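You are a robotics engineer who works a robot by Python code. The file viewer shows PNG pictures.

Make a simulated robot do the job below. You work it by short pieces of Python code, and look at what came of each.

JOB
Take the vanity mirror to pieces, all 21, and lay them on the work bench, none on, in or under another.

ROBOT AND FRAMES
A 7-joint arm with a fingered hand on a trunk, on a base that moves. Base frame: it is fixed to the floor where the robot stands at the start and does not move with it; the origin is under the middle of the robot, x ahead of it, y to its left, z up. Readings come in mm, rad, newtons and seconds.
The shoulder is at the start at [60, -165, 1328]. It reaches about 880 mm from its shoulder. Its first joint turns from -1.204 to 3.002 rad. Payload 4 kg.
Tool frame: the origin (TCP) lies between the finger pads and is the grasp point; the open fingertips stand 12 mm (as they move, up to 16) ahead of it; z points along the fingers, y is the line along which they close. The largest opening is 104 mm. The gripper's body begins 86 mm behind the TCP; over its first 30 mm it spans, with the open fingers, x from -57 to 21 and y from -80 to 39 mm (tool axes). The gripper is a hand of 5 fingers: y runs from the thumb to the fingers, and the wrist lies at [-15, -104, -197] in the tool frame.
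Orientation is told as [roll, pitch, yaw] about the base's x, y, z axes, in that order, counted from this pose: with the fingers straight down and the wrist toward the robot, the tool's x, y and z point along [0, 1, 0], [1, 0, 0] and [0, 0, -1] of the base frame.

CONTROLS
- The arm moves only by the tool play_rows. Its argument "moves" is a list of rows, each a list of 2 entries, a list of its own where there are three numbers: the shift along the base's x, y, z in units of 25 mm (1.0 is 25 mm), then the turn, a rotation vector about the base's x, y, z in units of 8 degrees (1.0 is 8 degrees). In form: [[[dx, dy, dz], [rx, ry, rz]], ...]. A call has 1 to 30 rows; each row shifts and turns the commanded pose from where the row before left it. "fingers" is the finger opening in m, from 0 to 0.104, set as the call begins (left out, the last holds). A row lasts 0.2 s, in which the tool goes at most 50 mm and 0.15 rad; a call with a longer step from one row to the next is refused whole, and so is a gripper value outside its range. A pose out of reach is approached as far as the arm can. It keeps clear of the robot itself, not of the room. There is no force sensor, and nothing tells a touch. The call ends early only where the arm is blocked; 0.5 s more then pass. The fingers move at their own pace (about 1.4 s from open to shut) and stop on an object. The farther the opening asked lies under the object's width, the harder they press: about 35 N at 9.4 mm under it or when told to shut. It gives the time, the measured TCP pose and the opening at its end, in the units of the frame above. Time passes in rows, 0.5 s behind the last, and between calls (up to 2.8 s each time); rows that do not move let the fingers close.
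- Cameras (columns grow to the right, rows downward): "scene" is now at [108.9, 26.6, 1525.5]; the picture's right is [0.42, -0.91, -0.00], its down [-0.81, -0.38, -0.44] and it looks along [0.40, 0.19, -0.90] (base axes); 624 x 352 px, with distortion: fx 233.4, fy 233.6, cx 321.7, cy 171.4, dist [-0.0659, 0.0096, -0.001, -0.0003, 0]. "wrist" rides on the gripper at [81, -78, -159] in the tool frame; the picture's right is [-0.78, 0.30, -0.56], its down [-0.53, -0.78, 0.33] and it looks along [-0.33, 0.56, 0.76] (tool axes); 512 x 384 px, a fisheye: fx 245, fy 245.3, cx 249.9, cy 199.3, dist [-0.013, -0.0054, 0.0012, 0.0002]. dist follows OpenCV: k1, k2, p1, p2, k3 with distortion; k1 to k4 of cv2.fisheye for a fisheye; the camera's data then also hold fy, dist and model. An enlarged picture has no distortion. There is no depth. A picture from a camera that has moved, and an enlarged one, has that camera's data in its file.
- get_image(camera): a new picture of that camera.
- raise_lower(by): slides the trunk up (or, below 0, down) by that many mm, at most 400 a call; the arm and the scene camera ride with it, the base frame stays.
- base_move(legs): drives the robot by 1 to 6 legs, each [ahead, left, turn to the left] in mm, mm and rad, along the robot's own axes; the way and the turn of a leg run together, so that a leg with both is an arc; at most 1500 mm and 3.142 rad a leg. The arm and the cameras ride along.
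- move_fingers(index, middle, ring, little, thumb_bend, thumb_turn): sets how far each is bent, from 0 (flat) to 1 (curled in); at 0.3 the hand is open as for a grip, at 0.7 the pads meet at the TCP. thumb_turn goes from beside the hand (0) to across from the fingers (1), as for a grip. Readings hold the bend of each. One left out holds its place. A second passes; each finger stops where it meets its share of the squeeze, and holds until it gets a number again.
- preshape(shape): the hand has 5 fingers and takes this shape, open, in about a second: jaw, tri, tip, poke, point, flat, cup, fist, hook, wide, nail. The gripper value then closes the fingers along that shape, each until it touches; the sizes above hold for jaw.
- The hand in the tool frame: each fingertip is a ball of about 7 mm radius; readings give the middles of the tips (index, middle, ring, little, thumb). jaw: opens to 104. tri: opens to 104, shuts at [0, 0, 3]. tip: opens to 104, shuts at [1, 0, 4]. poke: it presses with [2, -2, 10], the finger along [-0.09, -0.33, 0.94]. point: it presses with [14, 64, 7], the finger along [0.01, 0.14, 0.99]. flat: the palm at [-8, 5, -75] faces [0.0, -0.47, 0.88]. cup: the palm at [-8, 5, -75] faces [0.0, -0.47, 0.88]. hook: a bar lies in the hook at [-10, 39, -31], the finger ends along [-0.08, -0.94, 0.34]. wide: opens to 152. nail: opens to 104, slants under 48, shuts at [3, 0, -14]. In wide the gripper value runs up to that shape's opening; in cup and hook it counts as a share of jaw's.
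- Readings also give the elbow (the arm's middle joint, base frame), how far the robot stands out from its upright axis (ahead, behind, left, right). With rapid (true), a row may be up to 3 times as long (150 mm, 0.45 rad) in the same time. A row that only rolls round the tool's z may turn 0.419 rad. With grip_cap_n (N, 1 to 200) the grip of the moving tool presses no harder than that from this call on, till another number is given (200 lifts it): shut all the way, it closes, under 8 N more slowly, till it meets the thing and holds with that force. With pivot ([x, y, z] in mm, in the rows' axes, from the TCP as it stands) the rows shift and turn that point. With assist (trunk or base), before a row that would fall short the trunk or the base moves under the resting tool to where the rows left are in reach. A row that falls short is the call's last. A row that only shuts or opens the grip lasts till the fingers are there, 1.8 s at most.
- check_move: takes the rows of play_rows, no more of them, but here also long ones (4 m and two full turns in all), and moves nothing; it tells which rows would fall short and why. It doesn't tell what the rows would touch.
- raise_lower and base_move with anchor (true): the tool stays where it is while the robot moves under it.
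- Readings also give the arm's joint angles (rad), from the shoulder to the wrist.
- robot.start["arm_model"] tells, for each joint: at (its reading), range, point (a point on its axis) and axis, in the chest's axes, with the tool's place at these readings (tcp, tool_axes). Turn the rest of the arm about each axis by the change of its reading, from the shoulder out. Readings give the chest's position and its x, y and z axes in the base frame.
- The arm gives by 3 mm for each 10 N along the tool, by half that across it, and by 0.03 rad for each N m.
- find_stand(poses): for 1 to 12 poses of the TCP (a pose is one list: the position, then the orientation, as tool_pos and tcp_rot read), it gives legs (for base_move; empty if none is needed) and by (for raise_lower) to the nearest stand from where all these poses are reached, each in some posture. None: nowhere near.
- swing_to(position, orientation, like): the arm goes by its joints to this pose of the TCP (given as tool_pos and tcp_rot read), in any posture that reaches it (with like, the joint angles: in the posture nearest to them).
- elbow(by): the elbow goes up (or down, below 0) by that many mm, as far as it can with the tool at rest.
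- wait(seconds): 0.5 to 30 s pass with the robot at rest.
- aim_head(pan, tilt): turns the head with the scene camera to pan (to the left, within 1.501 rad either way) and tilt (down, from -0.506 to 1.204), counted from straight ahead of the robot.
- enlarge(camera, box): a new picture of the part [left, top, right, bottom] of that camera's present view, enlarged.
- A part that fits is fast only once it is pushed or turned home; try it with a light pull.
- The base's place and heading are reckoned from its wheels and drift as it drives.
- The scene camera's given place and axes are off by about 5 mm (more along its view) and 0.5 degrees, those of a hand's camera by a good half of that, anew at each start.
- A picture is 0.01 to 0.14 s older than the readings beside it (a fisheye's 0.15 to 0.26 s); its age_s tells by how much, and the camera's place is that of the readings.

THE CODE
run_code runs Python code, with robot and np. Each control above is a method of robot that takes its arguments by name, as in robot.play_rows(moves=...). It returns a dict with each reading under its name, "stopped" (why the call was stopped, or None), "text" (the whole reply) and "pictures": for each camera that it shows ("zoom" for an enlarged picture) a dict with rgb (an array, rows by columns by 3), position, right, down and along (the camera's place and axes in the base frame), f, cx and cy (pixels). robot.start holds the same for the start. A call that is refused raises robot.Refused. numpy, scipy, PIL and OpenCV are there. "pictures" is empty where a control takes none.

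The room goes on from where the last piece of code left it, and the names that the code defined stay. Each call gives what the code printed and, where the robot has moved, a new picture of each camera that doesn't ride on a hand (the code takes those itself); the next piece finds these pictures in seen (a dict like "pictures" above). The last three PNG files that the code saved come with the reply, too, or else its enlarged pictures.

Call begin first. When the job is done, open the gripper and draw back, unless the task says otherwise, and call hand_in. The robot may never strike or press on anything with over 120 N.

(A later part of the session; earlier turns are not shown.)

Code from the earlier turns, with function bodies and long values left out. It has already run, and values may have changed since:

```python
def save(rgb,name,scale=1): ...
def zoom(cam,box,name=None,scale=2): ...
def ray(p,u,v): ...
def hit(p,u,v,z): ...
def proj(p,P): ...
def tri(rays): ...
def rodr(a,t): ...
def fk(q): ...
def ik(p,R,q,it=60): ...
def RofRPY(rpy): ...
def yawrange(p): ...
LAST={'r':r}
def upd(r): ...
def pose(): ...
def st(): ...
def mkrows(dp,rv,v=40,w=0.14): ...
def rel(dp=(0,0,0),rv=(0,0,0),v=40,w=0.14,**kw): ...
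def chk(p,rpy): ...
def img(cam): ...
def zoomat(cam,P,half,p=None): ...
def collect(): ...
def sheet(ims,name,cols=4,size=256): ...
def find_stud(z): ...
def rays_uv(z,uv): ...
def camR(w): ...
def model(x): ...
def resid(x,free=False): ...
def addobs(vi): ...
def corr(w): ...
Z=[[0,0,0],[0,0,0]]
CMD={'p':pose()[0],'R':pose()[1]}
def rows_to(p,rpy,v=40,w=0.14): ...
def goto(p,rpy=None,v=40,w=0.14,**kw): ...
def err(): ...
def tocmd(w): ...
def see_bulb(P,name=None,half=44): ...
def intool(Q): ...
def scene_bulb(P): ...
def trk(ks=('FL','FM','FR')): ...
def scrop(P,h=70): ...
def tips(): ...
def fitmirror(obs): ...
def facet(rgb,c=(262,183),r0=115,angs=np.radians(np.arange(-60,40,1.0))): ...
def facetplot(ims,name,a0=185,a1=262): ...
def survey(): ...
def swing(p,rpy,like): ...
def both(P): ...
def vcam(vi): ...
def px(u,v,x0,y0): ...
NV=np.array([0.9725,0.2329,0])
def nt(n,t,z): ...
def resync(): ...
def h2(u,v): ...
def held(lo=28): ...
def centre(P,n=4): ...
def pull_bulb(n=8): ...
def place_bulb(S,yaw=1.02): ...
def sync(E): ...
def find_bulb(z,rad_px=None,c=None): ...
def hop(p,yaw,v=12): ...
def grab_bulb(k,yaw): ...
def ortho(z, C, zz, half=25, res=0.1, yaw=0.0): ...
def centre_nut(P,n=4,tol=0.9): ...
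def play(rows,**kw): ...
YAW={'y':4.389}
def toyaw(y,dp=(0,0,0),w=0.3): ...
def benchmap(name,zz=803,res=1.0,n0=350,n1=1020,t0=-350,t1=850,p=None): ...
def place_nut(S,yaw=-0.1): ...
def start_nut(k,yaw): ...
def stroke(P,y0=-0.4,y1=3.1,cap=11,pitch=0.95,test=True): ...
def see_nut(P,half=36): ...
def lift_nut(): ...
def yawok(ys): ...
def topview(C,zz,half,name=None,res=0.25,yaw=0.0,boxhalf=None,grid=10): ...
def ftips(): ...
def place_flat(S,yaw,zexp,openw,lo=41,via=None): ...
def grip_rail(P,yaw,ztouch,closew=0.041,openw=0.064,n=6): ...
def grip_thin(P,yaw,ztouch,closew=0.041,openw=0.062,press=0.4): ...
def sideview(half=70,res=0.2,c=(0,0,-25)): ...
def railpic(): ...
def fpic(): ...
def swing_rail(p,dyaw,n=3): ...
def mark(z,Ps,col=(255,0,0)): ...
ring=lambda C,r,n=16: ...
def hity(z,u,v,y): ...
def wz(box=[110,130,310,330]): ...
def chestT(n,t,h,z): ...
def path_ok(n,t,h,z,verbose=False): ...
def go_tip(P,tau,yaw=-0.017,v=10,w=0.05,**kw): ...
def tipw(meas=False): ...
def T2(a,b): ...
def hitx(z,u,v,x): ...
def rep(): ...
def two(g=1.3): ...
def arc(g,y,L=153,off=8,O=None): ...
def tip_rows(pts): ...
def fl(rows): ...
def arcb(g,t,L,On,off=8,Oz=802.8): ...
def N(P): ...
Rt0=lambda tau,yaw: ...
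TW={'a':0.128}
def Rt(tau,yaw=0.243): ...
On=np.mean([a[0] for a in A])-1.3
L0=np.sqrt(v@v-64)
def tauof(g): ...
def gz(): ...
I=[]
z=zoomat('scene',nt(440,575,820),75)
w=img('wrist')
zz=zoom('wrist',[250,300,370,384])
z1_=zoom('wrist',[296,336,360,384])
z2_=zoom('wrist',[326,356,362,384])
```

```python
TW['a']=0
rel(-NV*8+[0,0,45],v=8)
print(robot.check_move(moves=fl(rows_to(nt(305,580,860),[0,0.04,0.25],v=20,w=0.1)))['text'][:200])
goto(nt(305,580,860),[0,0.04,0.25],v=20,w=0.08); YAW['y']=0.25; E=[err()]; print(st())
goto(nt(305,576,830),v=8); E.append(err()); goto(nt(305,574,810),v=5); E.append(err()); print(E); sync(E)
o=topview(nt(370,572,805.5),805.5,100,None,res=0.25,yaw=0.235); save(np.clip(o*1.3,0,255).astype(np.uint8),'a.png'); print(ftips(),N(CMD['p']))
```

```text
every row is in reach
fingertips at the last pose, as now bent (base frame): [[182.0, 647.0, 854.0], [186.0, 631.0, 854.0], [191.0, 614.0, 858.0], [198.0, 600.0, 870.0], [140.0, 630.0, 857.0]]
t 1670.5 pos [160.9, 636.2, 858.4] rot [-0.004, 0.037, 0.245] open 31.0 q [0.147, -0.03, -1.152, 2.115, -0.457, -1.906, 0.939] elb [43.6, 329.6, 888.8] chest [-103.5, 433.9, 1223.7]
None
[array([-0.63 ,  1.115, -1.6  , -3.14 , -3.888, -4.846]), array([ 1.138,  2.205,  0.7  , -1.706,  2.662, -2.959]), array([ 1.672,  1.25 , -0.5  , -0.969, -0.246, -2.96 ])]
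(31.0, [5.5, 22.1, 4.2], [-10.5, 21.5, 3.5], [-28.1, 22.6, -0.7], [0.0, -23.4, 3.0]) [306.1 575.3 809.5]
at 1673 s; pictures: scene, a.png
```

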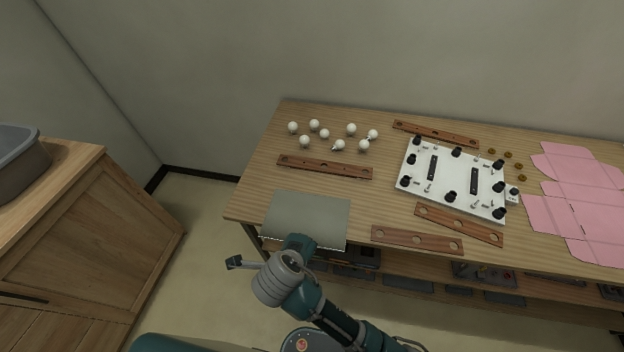

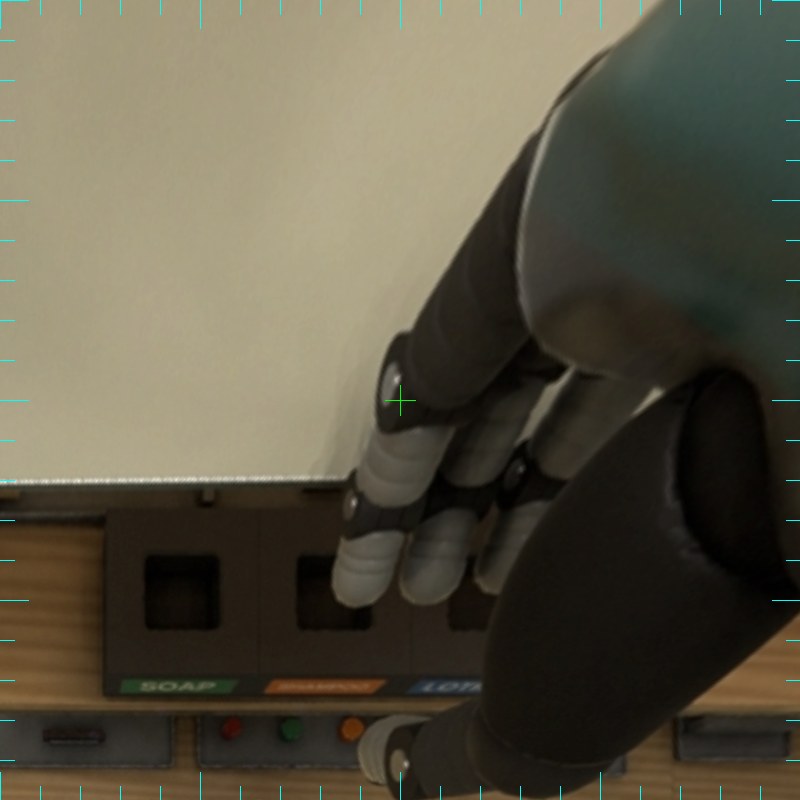

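```python
def gz(): return np.clip(zoom('wrist',[130,150,310,330])['rgb']*1.4,0,255).astype(np.uint8)
I=[]
goto(nt(320,573.5,809.5),[0,0.04,0.25],v=4); goto(nt(357,573.5,809.5),v=4); print(err()); I.append(gz())
goto(nt(354,573.5,810),v=3); goto(nt(354,573.5,816),v=3); goto(nt(378,573.5,815.7),v=3); print(err(),ftips()); I.append(gz())
sheet(I,'a.png',2,560)
z=zoomat('scene',nt(470,575,805),75); save(np.clip(z['rgb']*1.2,0,255).astype(np.uint8),'c.png',2)
```

```text
[-0.914 -0.674  1.2   -2.414 -2.676 -2.883]
[-0.237 -0.265  1.3   -2.906 -0.736 -3.88 ] (31.3, [5.5, 22.1, 4.2], [-11.2, 21.6, 3.6], [-28.1, 22.6, -0.7], [0.0, -23.4, 3.0])
at 1681 s; pictures: scene, a.png, c.png
```

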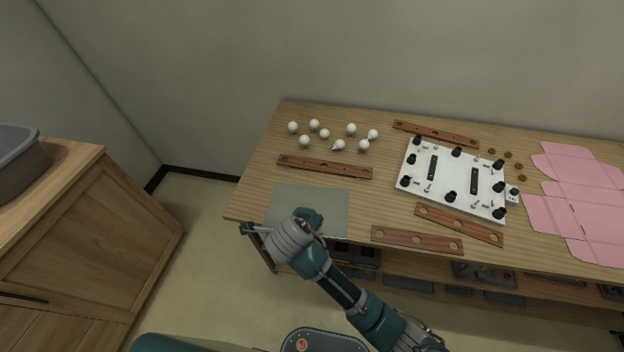

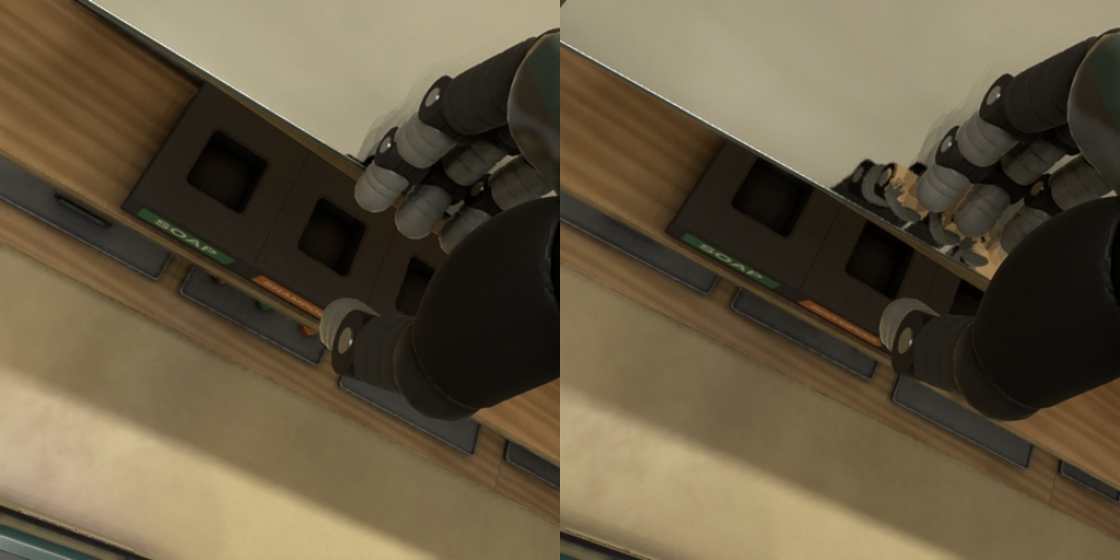

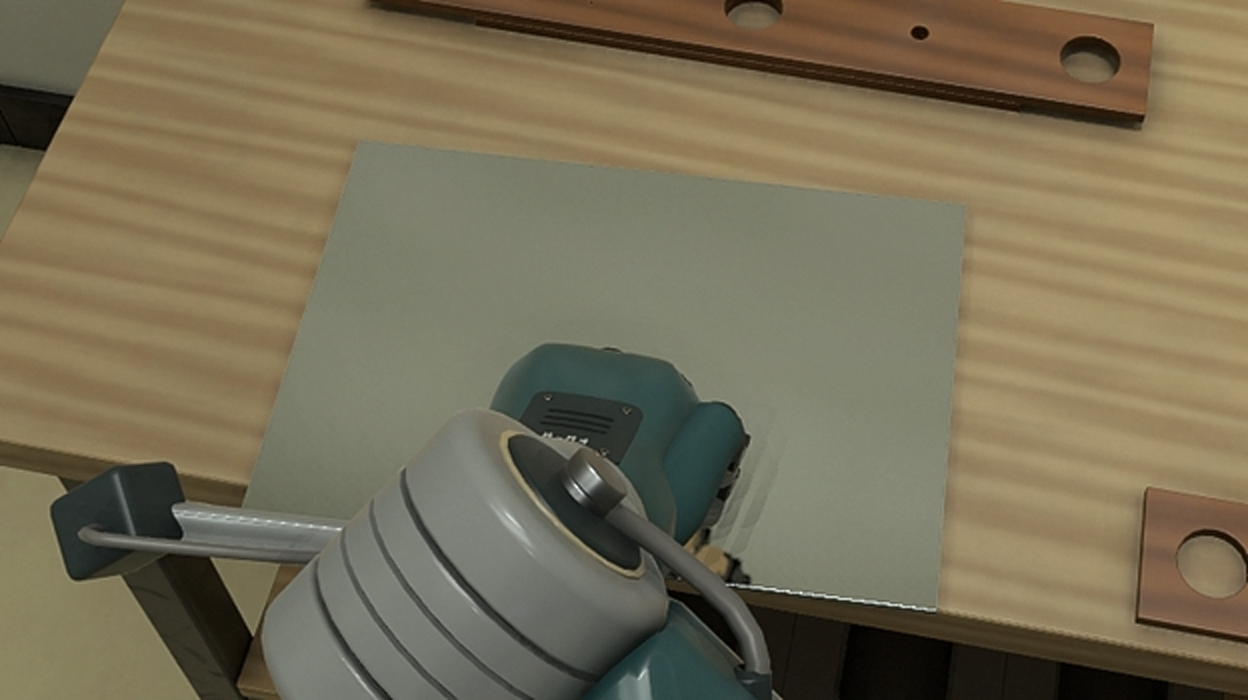

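```python
I=[]
rel([0,0,5]); goto(nt(348,587,820),v=6); goto(nt(348,587,812.3),v=3); print(err())
goto(nt(375,587,812.3),v=3); print(err(),ftips()); I.append(gz())
z=zoomat('scene',nt(470,575,805),75); print([N(hit(z,0,0,805))])
o=topview(nt(410,640,805),805,80,None,res=0.25,yaw=0.235); I.append(np.clip(o*1.3,0,255).astype(np.uint8))
sheet(I,'a.png',2,560); save(np.clip(z['rgb']*1.2,0,255).astype(np.uint8),'c.png',2)
```

```text
[ 0.282 -0.207 -1.1   -0.969 -0.245 -3.96 ]
[-1.275  0.005  1.2   -0.969 -0.245 -3.96 ] (32.0, [5.5, 22.1, 4.2], [-10.1, 21.9, 2.6], [-28.1, 22.6, -0.7], [0.0, -23.4, 3.0])
[array([580.3, 880.8, 805. ])]
at 1686 s; pictures: scene, a.png, c.png
```

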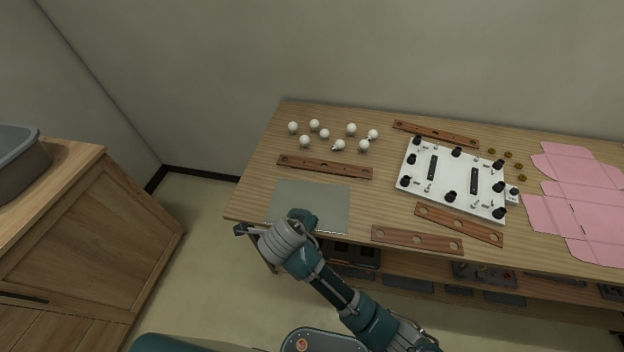

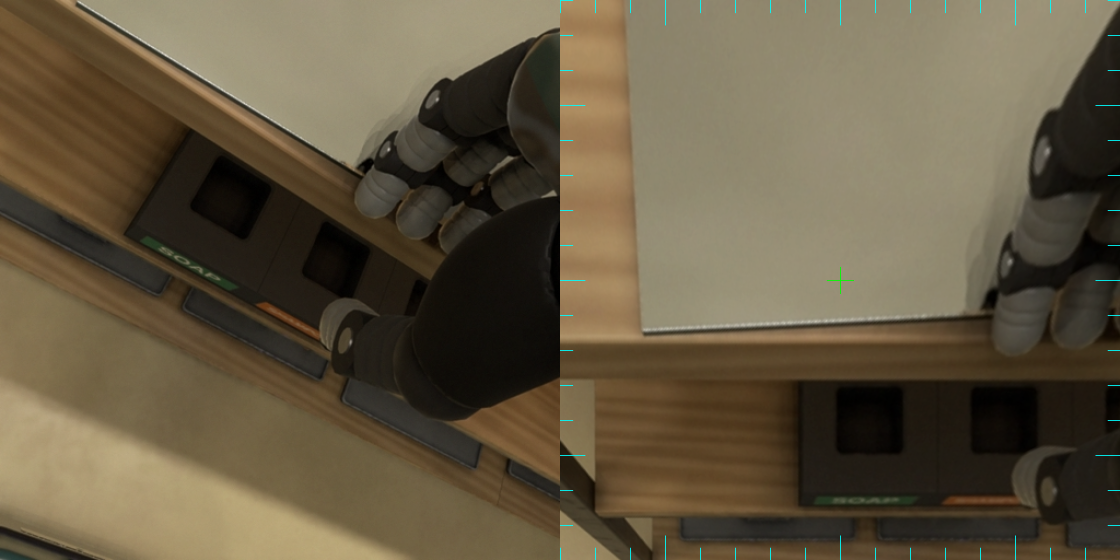

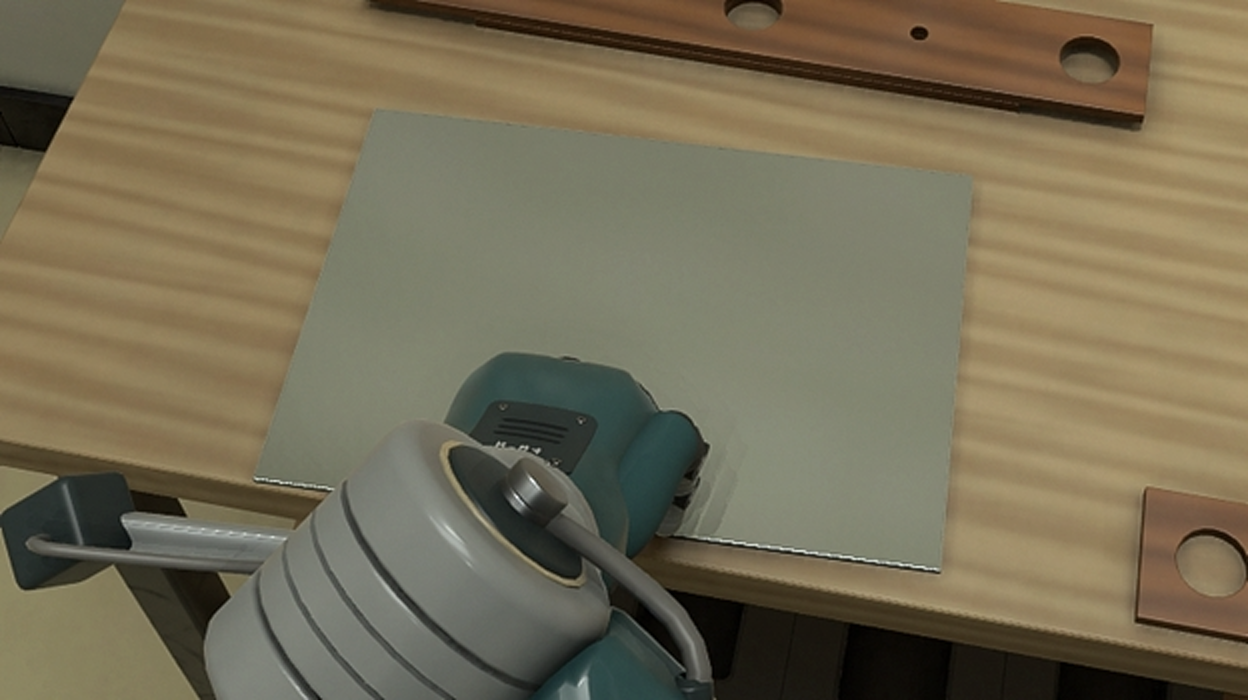

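```python
goto(nt(394,590,812.6),v=3); print(err(),ftips()); rel(-NV*5,v=3); rel([0,0,30],v=8)
goto(nt(420,480,920),[0,0,0.2],v=25); print(st())
z=zoomat('scene',nt(500,575,805),80); save(np.clip(z['rgb']*1.2,0,255).astype(np.uint8),'c.png',2)
goto([520,300,950],[0,0,0.0],v=25); YAW['y']=0; print(st())
upd(robot.aim_head(pan=-0.45,tilt=0.8))
o=topview([632,330,828],828,110,None,res=0.25); save(np.clip(o*1.2,0,255).astype(np.uint8),'a.png')
```

```text
[-1.454 -1.138  1.7   -2.415 -2.675 -3.883] (30.9, [5.9, 20.7, 3.4], [-12.0, 21.3, 3.5], [-28.1, 22.6, -0.7], [0.0, -23.4, 3.0])
t 1692.0 pos [294.4, 561.7, 918.6] rot [-0.001, 0.005, 0.198] open 30.6 q [0.38, 0.15, -0.826, 2.215, -0.117, -1.948, 0.824] elb [138.6, 287.3, 913.4] chest [-101.8, 433.8, 1223.6]
None
t 1695.7 pos [520.1, 298.0, 952.0] rot [0.0, 0.0, -0.001] open 30.6 q [0.473, 0.579, -0.159, 1.868, 0.393, -1.621, 0.478] elb [181.7, 144.8, 980.1] chest [-101.6, 430.9, 1224.4]
None
at 1697 s; pictures: scene, c.png, a.png
```

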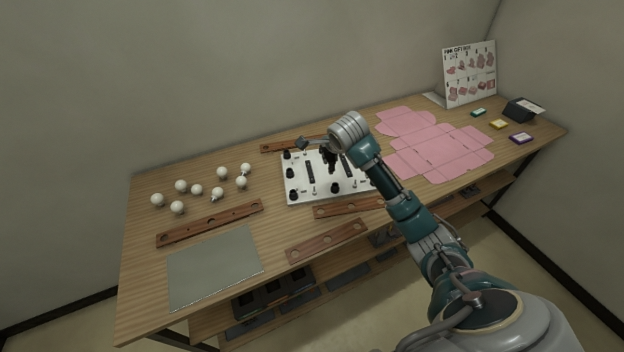

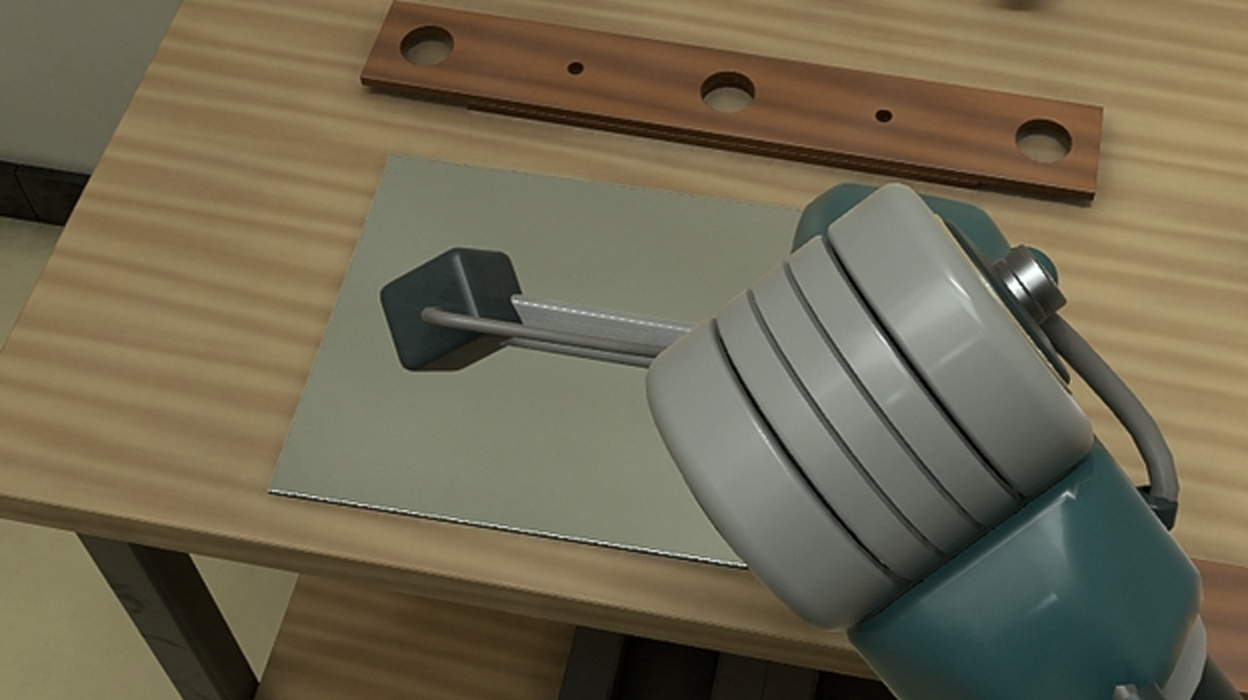

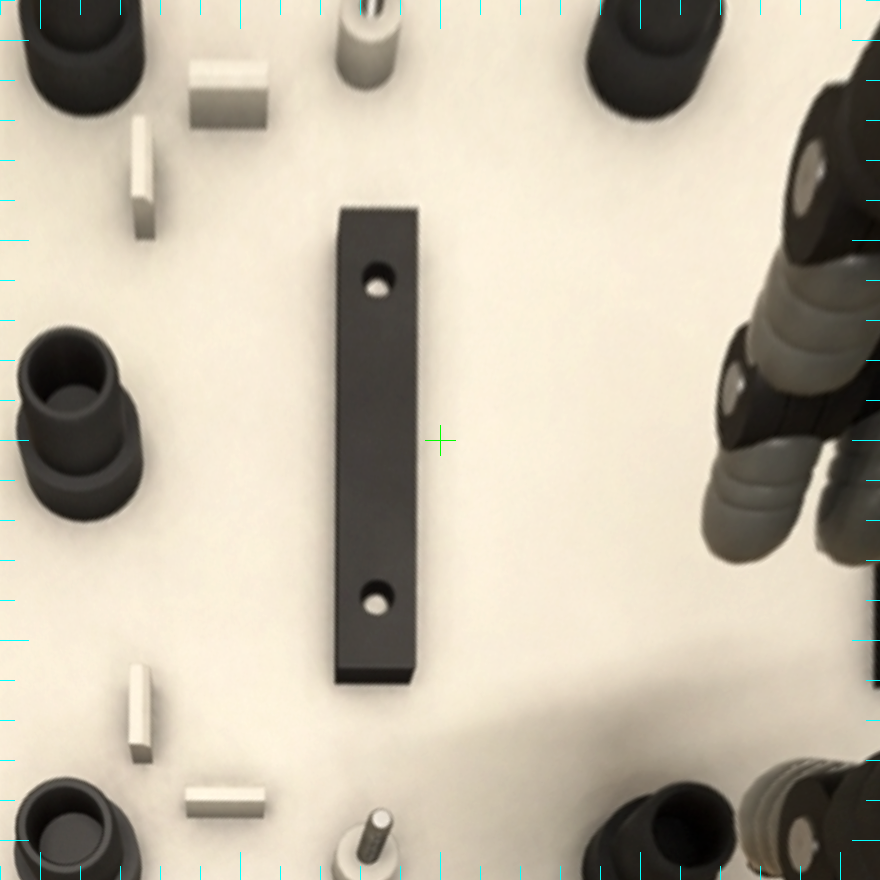

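```python
upd(robot.elbow(by=90)); print(st())
play([Z],fingers=0.038)
goto([600,340,920],[0,0,0.8],v=20); goto([630,345.7,880],[0,0,1.566],v=15); YAW['y']=1.566; E=[err()]; print(st())
goto([630,345.7,855],v=8); E.append(err()); print(E); sync(E)
o=topview([632,345.7,828],828,70,None,res=0.2); save(np.clip(o*1.2,0,255).astype(np.uint8),'a.png'); print(ftips())
```

```text
t 1698.4 pos [519.7, 299.2, 951.6] rot [-0.002, 0.0, -0.003] open 30.6 q [0.693, 0.948, -0.639, 1.866, 0.665, -1.41, 0.845] elb [195.1, 62.2, 1073.8] chest [-101.1, 431.1, 1223.0]
None
time_s: 1702.8
tool_pos: [629.7, 344.0, 880.3]
tcp_rot: [0.004, -0.001, 1.524]
opening: 36.9
shape: jaw
bend: [0.55, 0.55, 0.56, 0.55, 0.55, 1.0]
fingertips: [[6.6, 25.4, 3.9], [-11.3, 26.9, 4.4], [-27.5, 26.3, -0.2], [-43.2, 27.9, -11.7], [-0.3, -26.8, 3.2]]
joint angles: [1.306, 0.337, -0.691, 0.103, 1.417, -1.422, -1.669]
elbow: [322.0, 264.0, 1153.4]
out of reach, approached as far as the arm  [ -0.3    -1.7     0.3     1.103   3.973 -41.998]
Traceback (most recent call last):
  File "code173", line 3, in <module>
    goto([600,340,920],[0,0,0.8],v=20); goto([630,345.7,880],[0,0,1.566],v=15); YAW['y']=1.566; E=[err()]; print(st())
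                                        ~~~~^^^^^^^^^^^^^^^^^^^^^^^^^^^^^^^^^^
  File "code15", line 17, in goto
    def goto(p,rpy=None,v=40,w=0.14,**kw): return play(rows_to(p,rpy,v,w),**kw)
                                                  ~~~~^^^^^^^^^^^^^^^^^^^^^^^^^
  File "code79", line 11, in play
    print(r['text'][:400],e); resync(); raise RuntimeError('stopped or short')
                                        ^^^^^^^^^^^^^^^^^^^^^^^^^^^^^^^^^^^^^^
RuntimeError: stopped or short
at 1703 s; pictures: scene
```

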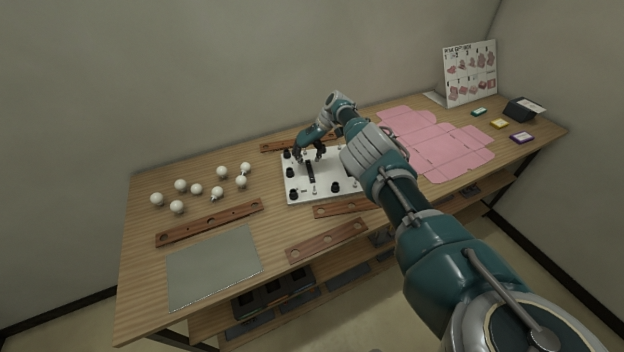

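```python
goto([540,400,960],[0,0,1.45],v=20); print(st())
r=upd(robot.base_move(legs=[[105,-190,0]])); print(r['robot x, y, heading'],r['chest position']); resync(); print(st())
upd(robot.aim_head(pan=-0.25,tilt=0.9))
goto([630,345.7,900],[0,0,1.566],v=18); YAW['y']=1.566; E=[err()]; print(st())
goto([630,345.7,868],v=8); E.append(err()); print(E); sync(E)
o=topview([632,345.7,828],828,70,None,res=0.2); save(np.clip(o*1.2,0,255).astype(np.uint8),'a.png'); print(ftips(),st())
```

```text
t 1704.7 pos [536.6, 401.9, 958.9] rot [-0.007, 0.0, 1.451] open 36.9 q [0.977, 0.702, -0.721, 1.323, 1.491, -1.401, -0.84] elb [265.4, 140.1, 1083.8] chest [-100.9, 432.2, 1222.6]
None
[43.6, 273.0, 0.244] [48.2, 273.1, 1221.2]
t 1707.0 pos [685.8, 243.0, 959.1] rot [-0.001, 0.0, 1.453] open 36.9 q [0.977, 0.702, -0.721, 1.319, 1.492, -1.403, -0.843] elb [417.0, -20.1, 1084.5] chest [48.2, 273.1, 1221.2]
None
t 1710.1 pos [628.9, 345.6, 898.4] rot [0.0, 0.001, 1.571] open 36.9 q [0.883, 0.557, -0.812, 1.424, 1.377, -1.302, -0.766] elb [412.0, 22.6, 1045.4] chest [48.1, 273.8, 1221.1]
None
[array([-1.1  , -0.1  , -1.6  , -1.   ,  0.002,  5.   ]), array([ 0.9  ,  0.7  , -1.9  , -0.004, -1.   ,  1.   ])]
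t 1711.5 pos [630.9, 346.4, 866.1] rot [-0.001, 0.0, 1.567] open 36.9 q [0.841, 0.539, -0.82, 1.377, 1.363, -1.253, -0.819] elb [405.2, 26.0, 1030.4] chest [48.1, 273.6, 1221.1]
(36.9, [6.6, 25.4, 3.9], [-11.3, 26.9, 4.4], [-27.5, 26.3, -0.2], [-0.3, -26.8, 3.2]) None
at 1711 s; pictures: scene, a.png
```

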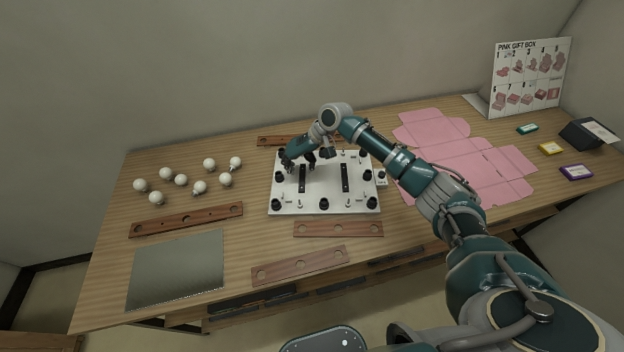

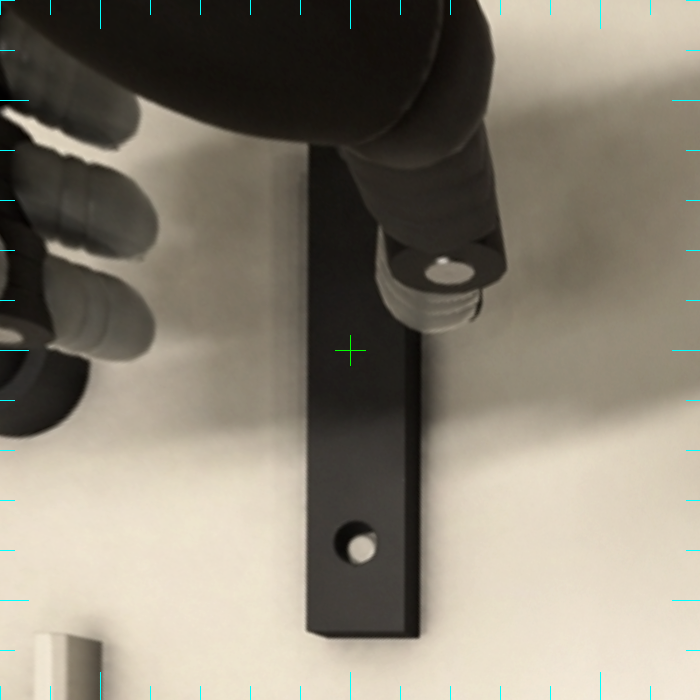

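```python
def gz(box=[140,150,310,320],g=1.3): return np.clip(zoom('wrist',box)['rgb']*g,0,255).astype(np.uint8)
def grip_bar(P,yaw):
    goto([P[0],P[1],840],[0,0,yaw],v=7); E=[err()]; goto([P[0],P[1],832],v=4); E.append(err()); b=np.mean(E,0)[2]
    for i in range(5):
        rel([0,0,-1.3]); e=err(); print(CMD['p'][2],e)
        if e[2]-b>2.0: break
    zc=CMD['p'][2]+max(e[2]-b,0); goto([P[0],P[1],zc+0.8]); I=[gz()]
    play([Z]*5,fingers=0.012,grip_cap_n=12); print(ftips(),err()); I.append(gz())
    for d in (3,4,8,12):
        rel([0,0,d],v=2); e=err(); print(ftips()[0],e); I.append(gz())
        if e[2]-b<-4 or ftips()[0]<13: break
    return I
I=grip_bar([631.5,344.5],1.568); sheet(I,'a.png',3,420)
```

```text
830.7 [-1.1   -0.8    0.5   -1.002 -0.998  2.   ]
829.4000000000001 [-1.4   -1.3    2.3   -1.002 -0.998  2.   ]
828.1000000000001 [-1.1   -1.1    3.1    0.998 -1.002  1.999]
826.8000000000002 [-1.     0.     3.6    4.997 -1.016 -1.002]
(16.9, [4.3, 14.0, 3.7], [-11.3, 13.9, 3.9], [-27.9, 13.0, 1.1], [0.4, -15.9, 2.4]) [-1.     0.6    1.15   0.999 -1.001  2.999]
16.9 [-1.6    1.3    1.55   1.001  0.999  3.   ]
16.8 [ 0.2   -0.9    0.75   1.002  0.998  1.   ]
16.6 [-1.2   -0.2    2.25  -1.002 -0.998  1.   ]
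16.6 [-0.4   -1.7    0.85  -0.007 -2.    -1.   ]
at 1722 s; pictures: scene, a.png
```

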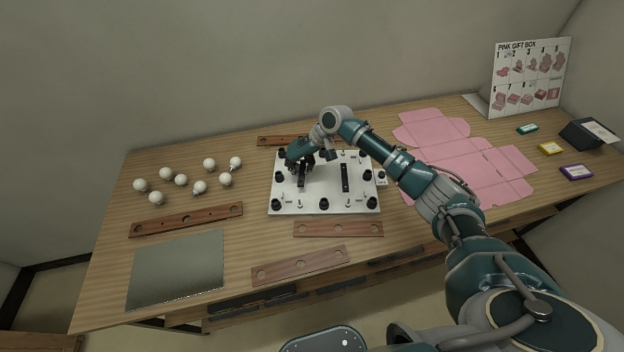

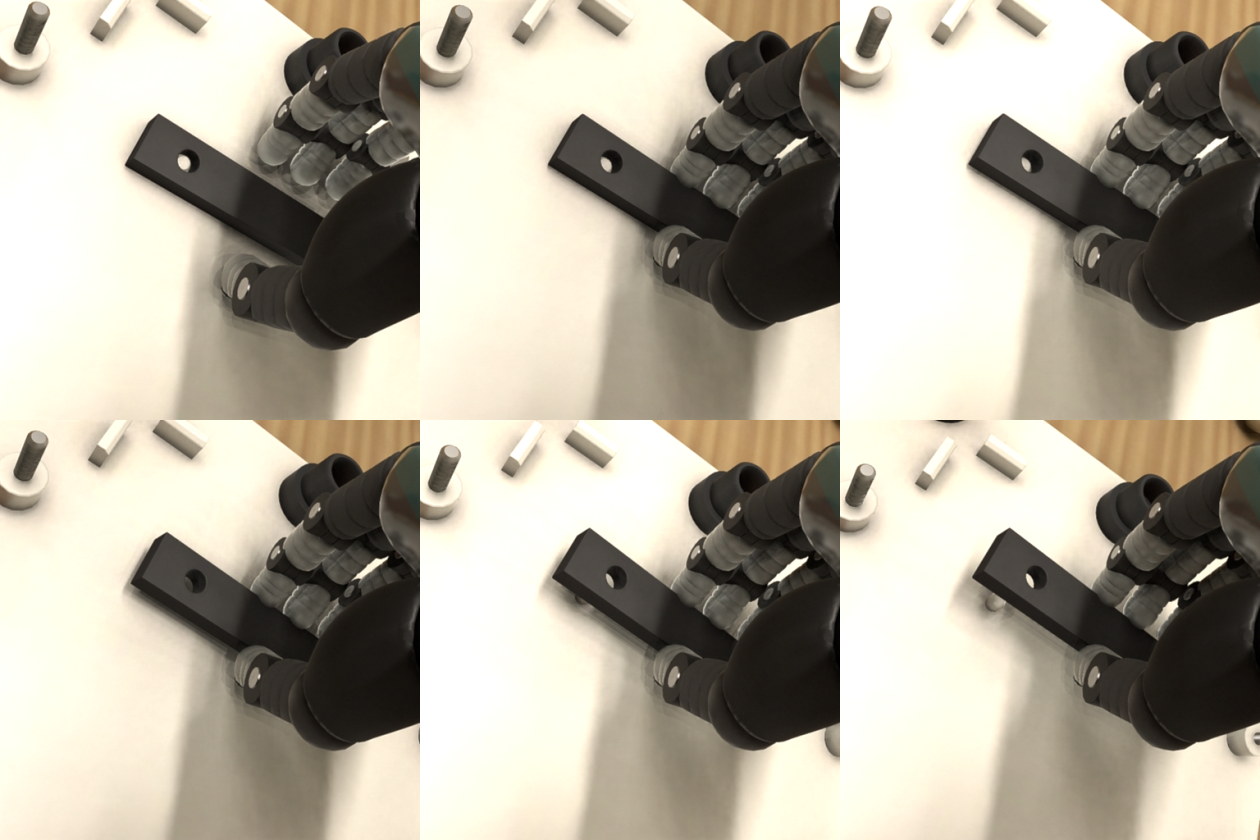

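```python
rel([0,0,18],v=5); print(CMD['p'],ftips()[0])
I=place_flat(nt(535,398,0),1.81,813,0.036,lo=13.5); print(st())
goto([631,205.5,900],[0,0,1.568],v=22); YAW['y']=1.568; E=[err()]; play([Z],fingers=0.040)
goto([631,205.5,868],v=8); E.append(err()); print(E); sync(E)
o=topview([632,205.5,828],828,70,None,res=0.2); I.append(np.clip(o*1.2,0,255).astype(np.uint8)); sheet(I[:2],'a.png',2,450); save(I[2],'b.png')
```

```text
[631.5  344.5  874.75] 15.5
(15.4, [7.1, 14.5, 4.2], [-10.6, 13.8, 4.5], [-28.5, 11.1, -0.3], [-0.5, -16.4, 2.5]) [403.0, 110.5, 999.7]
touch 813.4999999999999 [ 0.407  0.444  2.3    5.571 -1.722  2.992] (16.4, [6.3, 13.1, 3.9], [-10.6, 13.8, 4.5], [-26.8, 9.6, -1.0], [1.1, -16.3, 1.9])
t 1738.4 pos [428.0, 510.6, 915.1] rot [0.002, -0.003, 1.812] open 34.9 q [0.843, 0.274, -1.03, 1.791, 1.136, -1.339, -0.363] elb [407.8, 113.9, 1008.8] chest [47.3, 273.3, 1221.3]
None
[array([-0.7  ,  1.4  , -0.3  ,  3.008,  2.992,  0.004]), array([0.7  , 0.7  , 0.2  , 1.008, 2.997, 0.001])]
at 1744 s; pictures: scene, a.png, b.png
```

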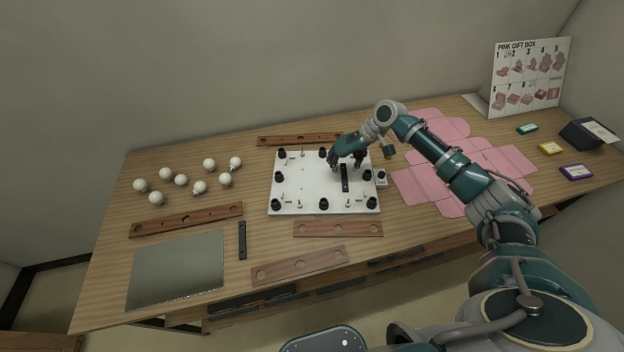

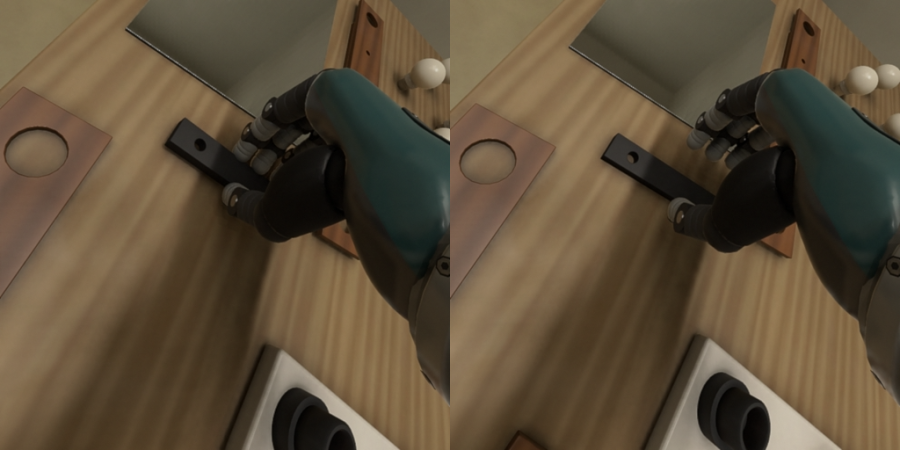

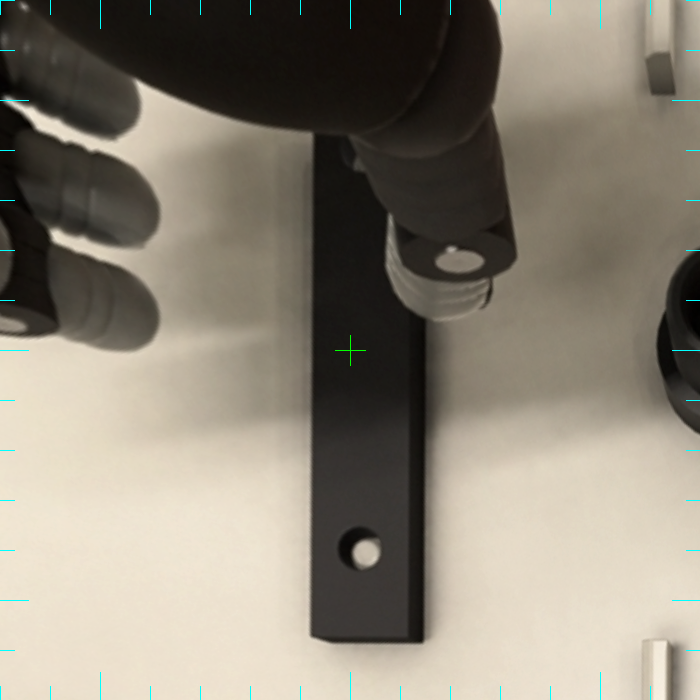

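```python
I=grip_bar([630.4,203.4],1.565)
assert ftips()[0]>13.5 and CMD['p'][2]>850
rel([0,0,18],v=5)
I=I[-1:]+place_flat(nt(525,337,0),1.81,813,0.036,lo=13.5); print(st()); sheet(I,'a.png',3,420)
goto([560,200,920],[0,0,0.7],v=22); goto([600,60,900],[0,0,0.0],v=20); YAW['y']=0; print(st())
z1=zoomat('wrist',[630,75,833],40); save(np.clip(z1['rgb']*1.6,0,255).astype(np.uint8),'b.png',2); z1=tocmd(corr(z1))
zs=zoomat('scene',[630,75,833],15); save(np.clip(zs['rgb']*1.6,0,255).astype(np.uint8),'c.png',2)
```

```text
830.7 [ 1.4   -2.3   -1.4   -5.019 -3.976  2.01 ]
829.4000000000001 [ 1.5   -0.6    0.5   -3.019 -3.986  2.006]
828.1000000000001 [ 1.6   -0.9    1.6    0.984 -5.003  4.997]
(20.1, [4.7, 16.6, 4.5], [-11.5, 16.2, 3.5], [-26.6, 16.2, 0.1], [0.0, -14.0, 2.0]) [ 1.1   -0.6   -0.95  -6.026 -5.974  3.018]
17.5 [ 1.4    0.1   -0.85  -6.026 -5.974  3.018]
18.3 [ 1.4   -1.6   -2.05  -6.026 -5.974  3.018]
18.0 [ 1.5    0.3   -0.25  -4.023 -3.977  0.008]
18.4 [ 0.6   -2.    -0.35  -4.023 -3.977  0.008]
(15.8, [6.4, 14.5, 3.0], [-11.4, 14.8, 4.3], [-26.8, 11.7, 0.0], [1.8, -15.9, 2.9]) [392.3, 55.0, 999.1]
touch 809.0 [-0.275  0.695  2.7   12.317 -8.324 -1.055] (16.4, [5.9, 14.4, 2.9], [-12.4, 13.8, 4.2], [-26.8, 11.7, 0.0], [-0.3, -14.8, 2.3])
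t 1774.3 pos [431.5, 450.8, 915.2] rot [-0.006, -0.007, 1.807] open 35.8 q [0.789, 0.442, -0.972, 1.929, 1.197, -1.34, -0.401] elb [398.0, 59.5, 1008.5] chest [46.8, 272.9, 1220.8]
None
t 1779.5 pos [597.9, 60.3, 898.8] rot [0.0, -0.004, 0.0] open 35.8 q [0.175, 1.223, -0.365, 2.044, 0.681, -1.141, 0.92] elb [256.5, -167.8, 1102.7] chest [45.3, 270.7, 1221.3]
None
at 1780 s; pictures: scene, a.png, b.png, c.png
```

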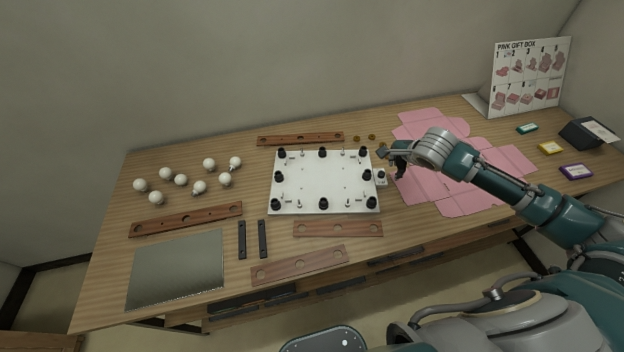

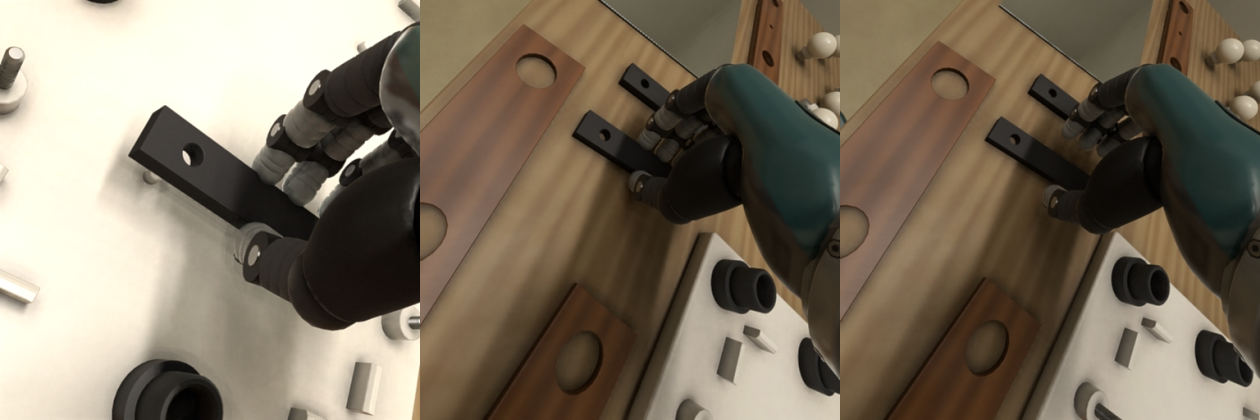

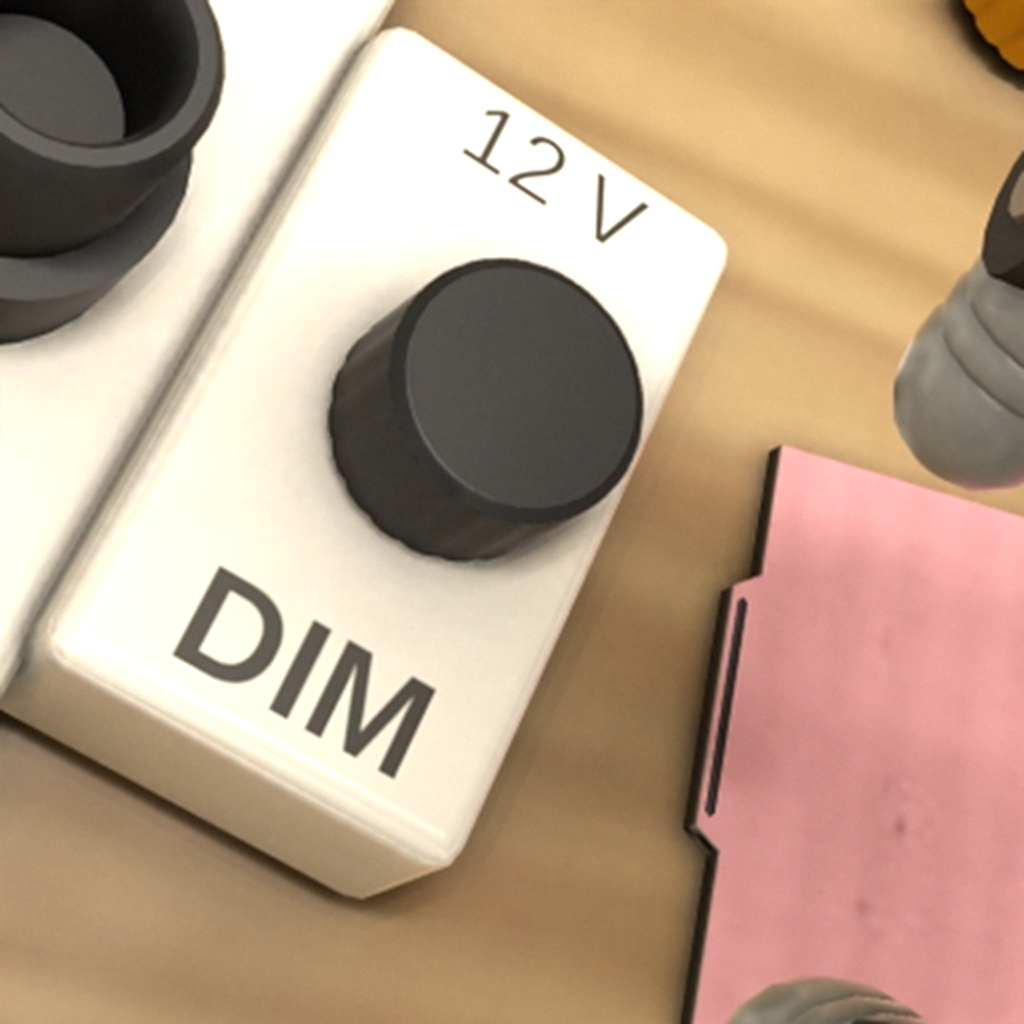

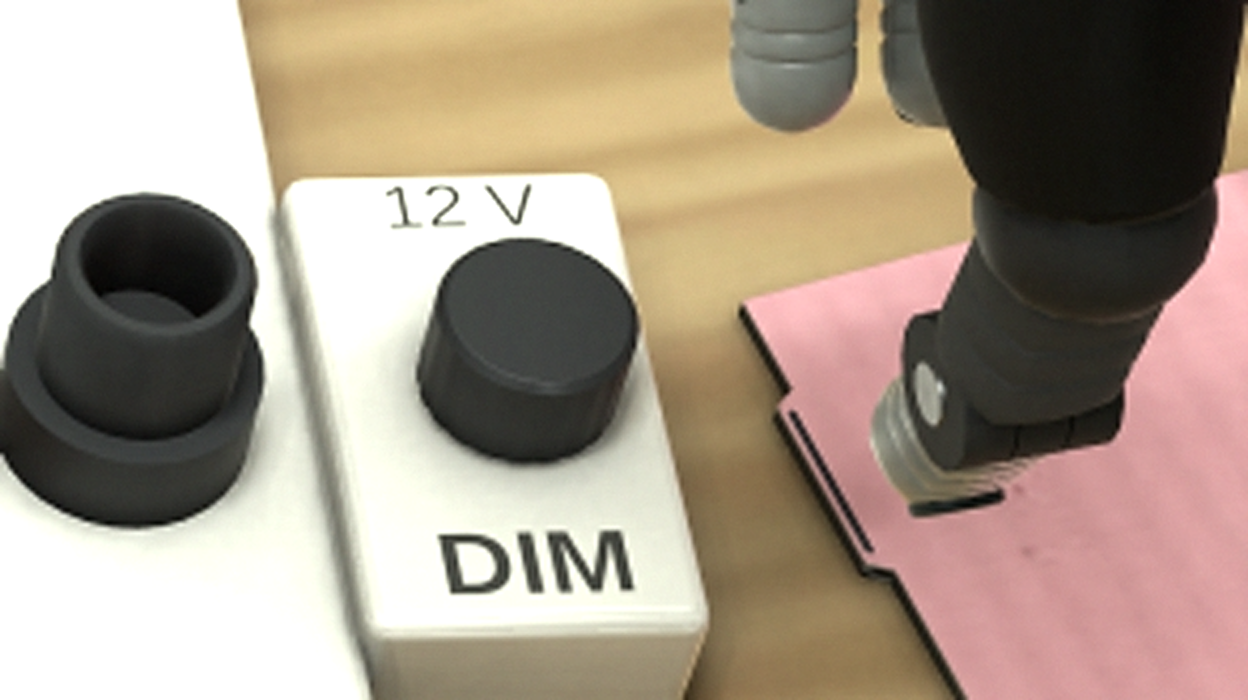

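```python
print(tri([ray(z1,522/2,385/2),ray(zs,538/2,312/2)]))
upd(robot.preshape(shape='tri')); play([Z]*4,fingers=0.040)
goto([630,78,880],[0,0,0.0],v=10); E=[err()]; goto([630,78,858],v=6); E.append(err()); print(E); sync(E)
z2=zoomat('wrist',[630,78,830],40); save(np.clip(z2['rgb']*1.6,0,255).astype(np.uint8),'b.png',2); z2=tocmd(corr(z2)); print(ftips(),CMD['p'])
```

```text
(array([645.487,  78.832, 820.335]), [0.9, 0.9])
[array([-0.7  ,  0.4  , -0.6  ,  0.004, -4.   ,  2.   ]), array([-0.9  , -0.2  , -1.4  ,  0.004, -4.   ,  2.   ])]
(38.8, [9.7, 27.2, 4.0], [-9.1, 26.3, 4.1], [-24.6, -7.5, -54.7], [0.1, -27.9, 3.3]) [629.2  78.1 857. ]
at 1786 s; pictures: scene, b.png
```

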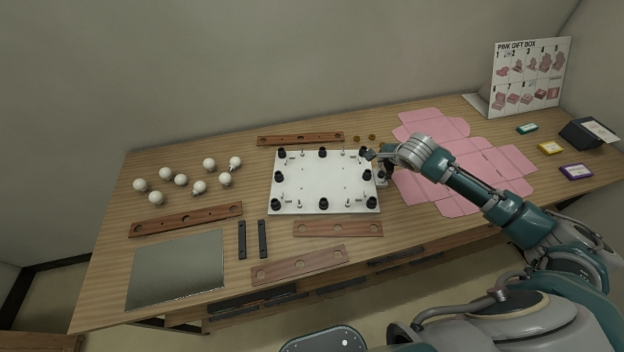

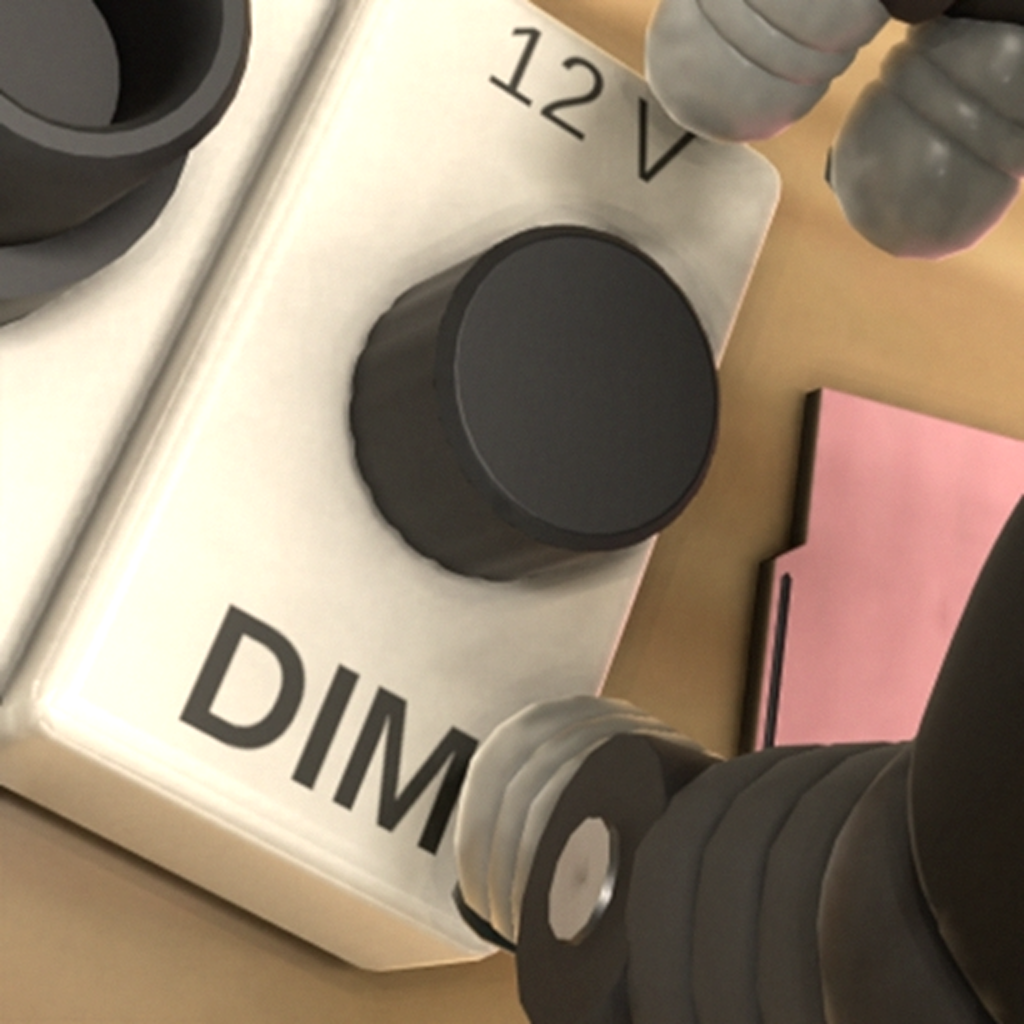

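```python
print(tri([ray(z1,522/2,385/2),ray(z2,585/2,385/2)]))
for x in (630,632,634): print(x,hitx(z1,522,385,x),hitx(z2,585,385,x),hitx(z2,487,425,x))
o=topview([632,100,836],836,50,None,res=0.15); o2=topview([632,100,852],852,50,None,res=0.15); o3=topview([632,100,820],820,50,None,res=0.15); sheet([np.clip(x*1.5,0,255).astype(np.uint8) for x in (o,o2,o3)],'a.png',3,500)
```

```text
(array([627.87 ,  86.897, 852.37 ]), [0.9, 0.9])
630 [630.     85.981 850.071] [630.     84.488 845.942] [630.     84.471 831.598]
632 [632.     84.938 846.198] [632.     82.671 841.734] [632.     82.654 827.043]
634 [634.     83.895 842.325] [634.     80.854 837.526] [634.     80.837 822.488]
at 1786 s; pictures: a.png
```

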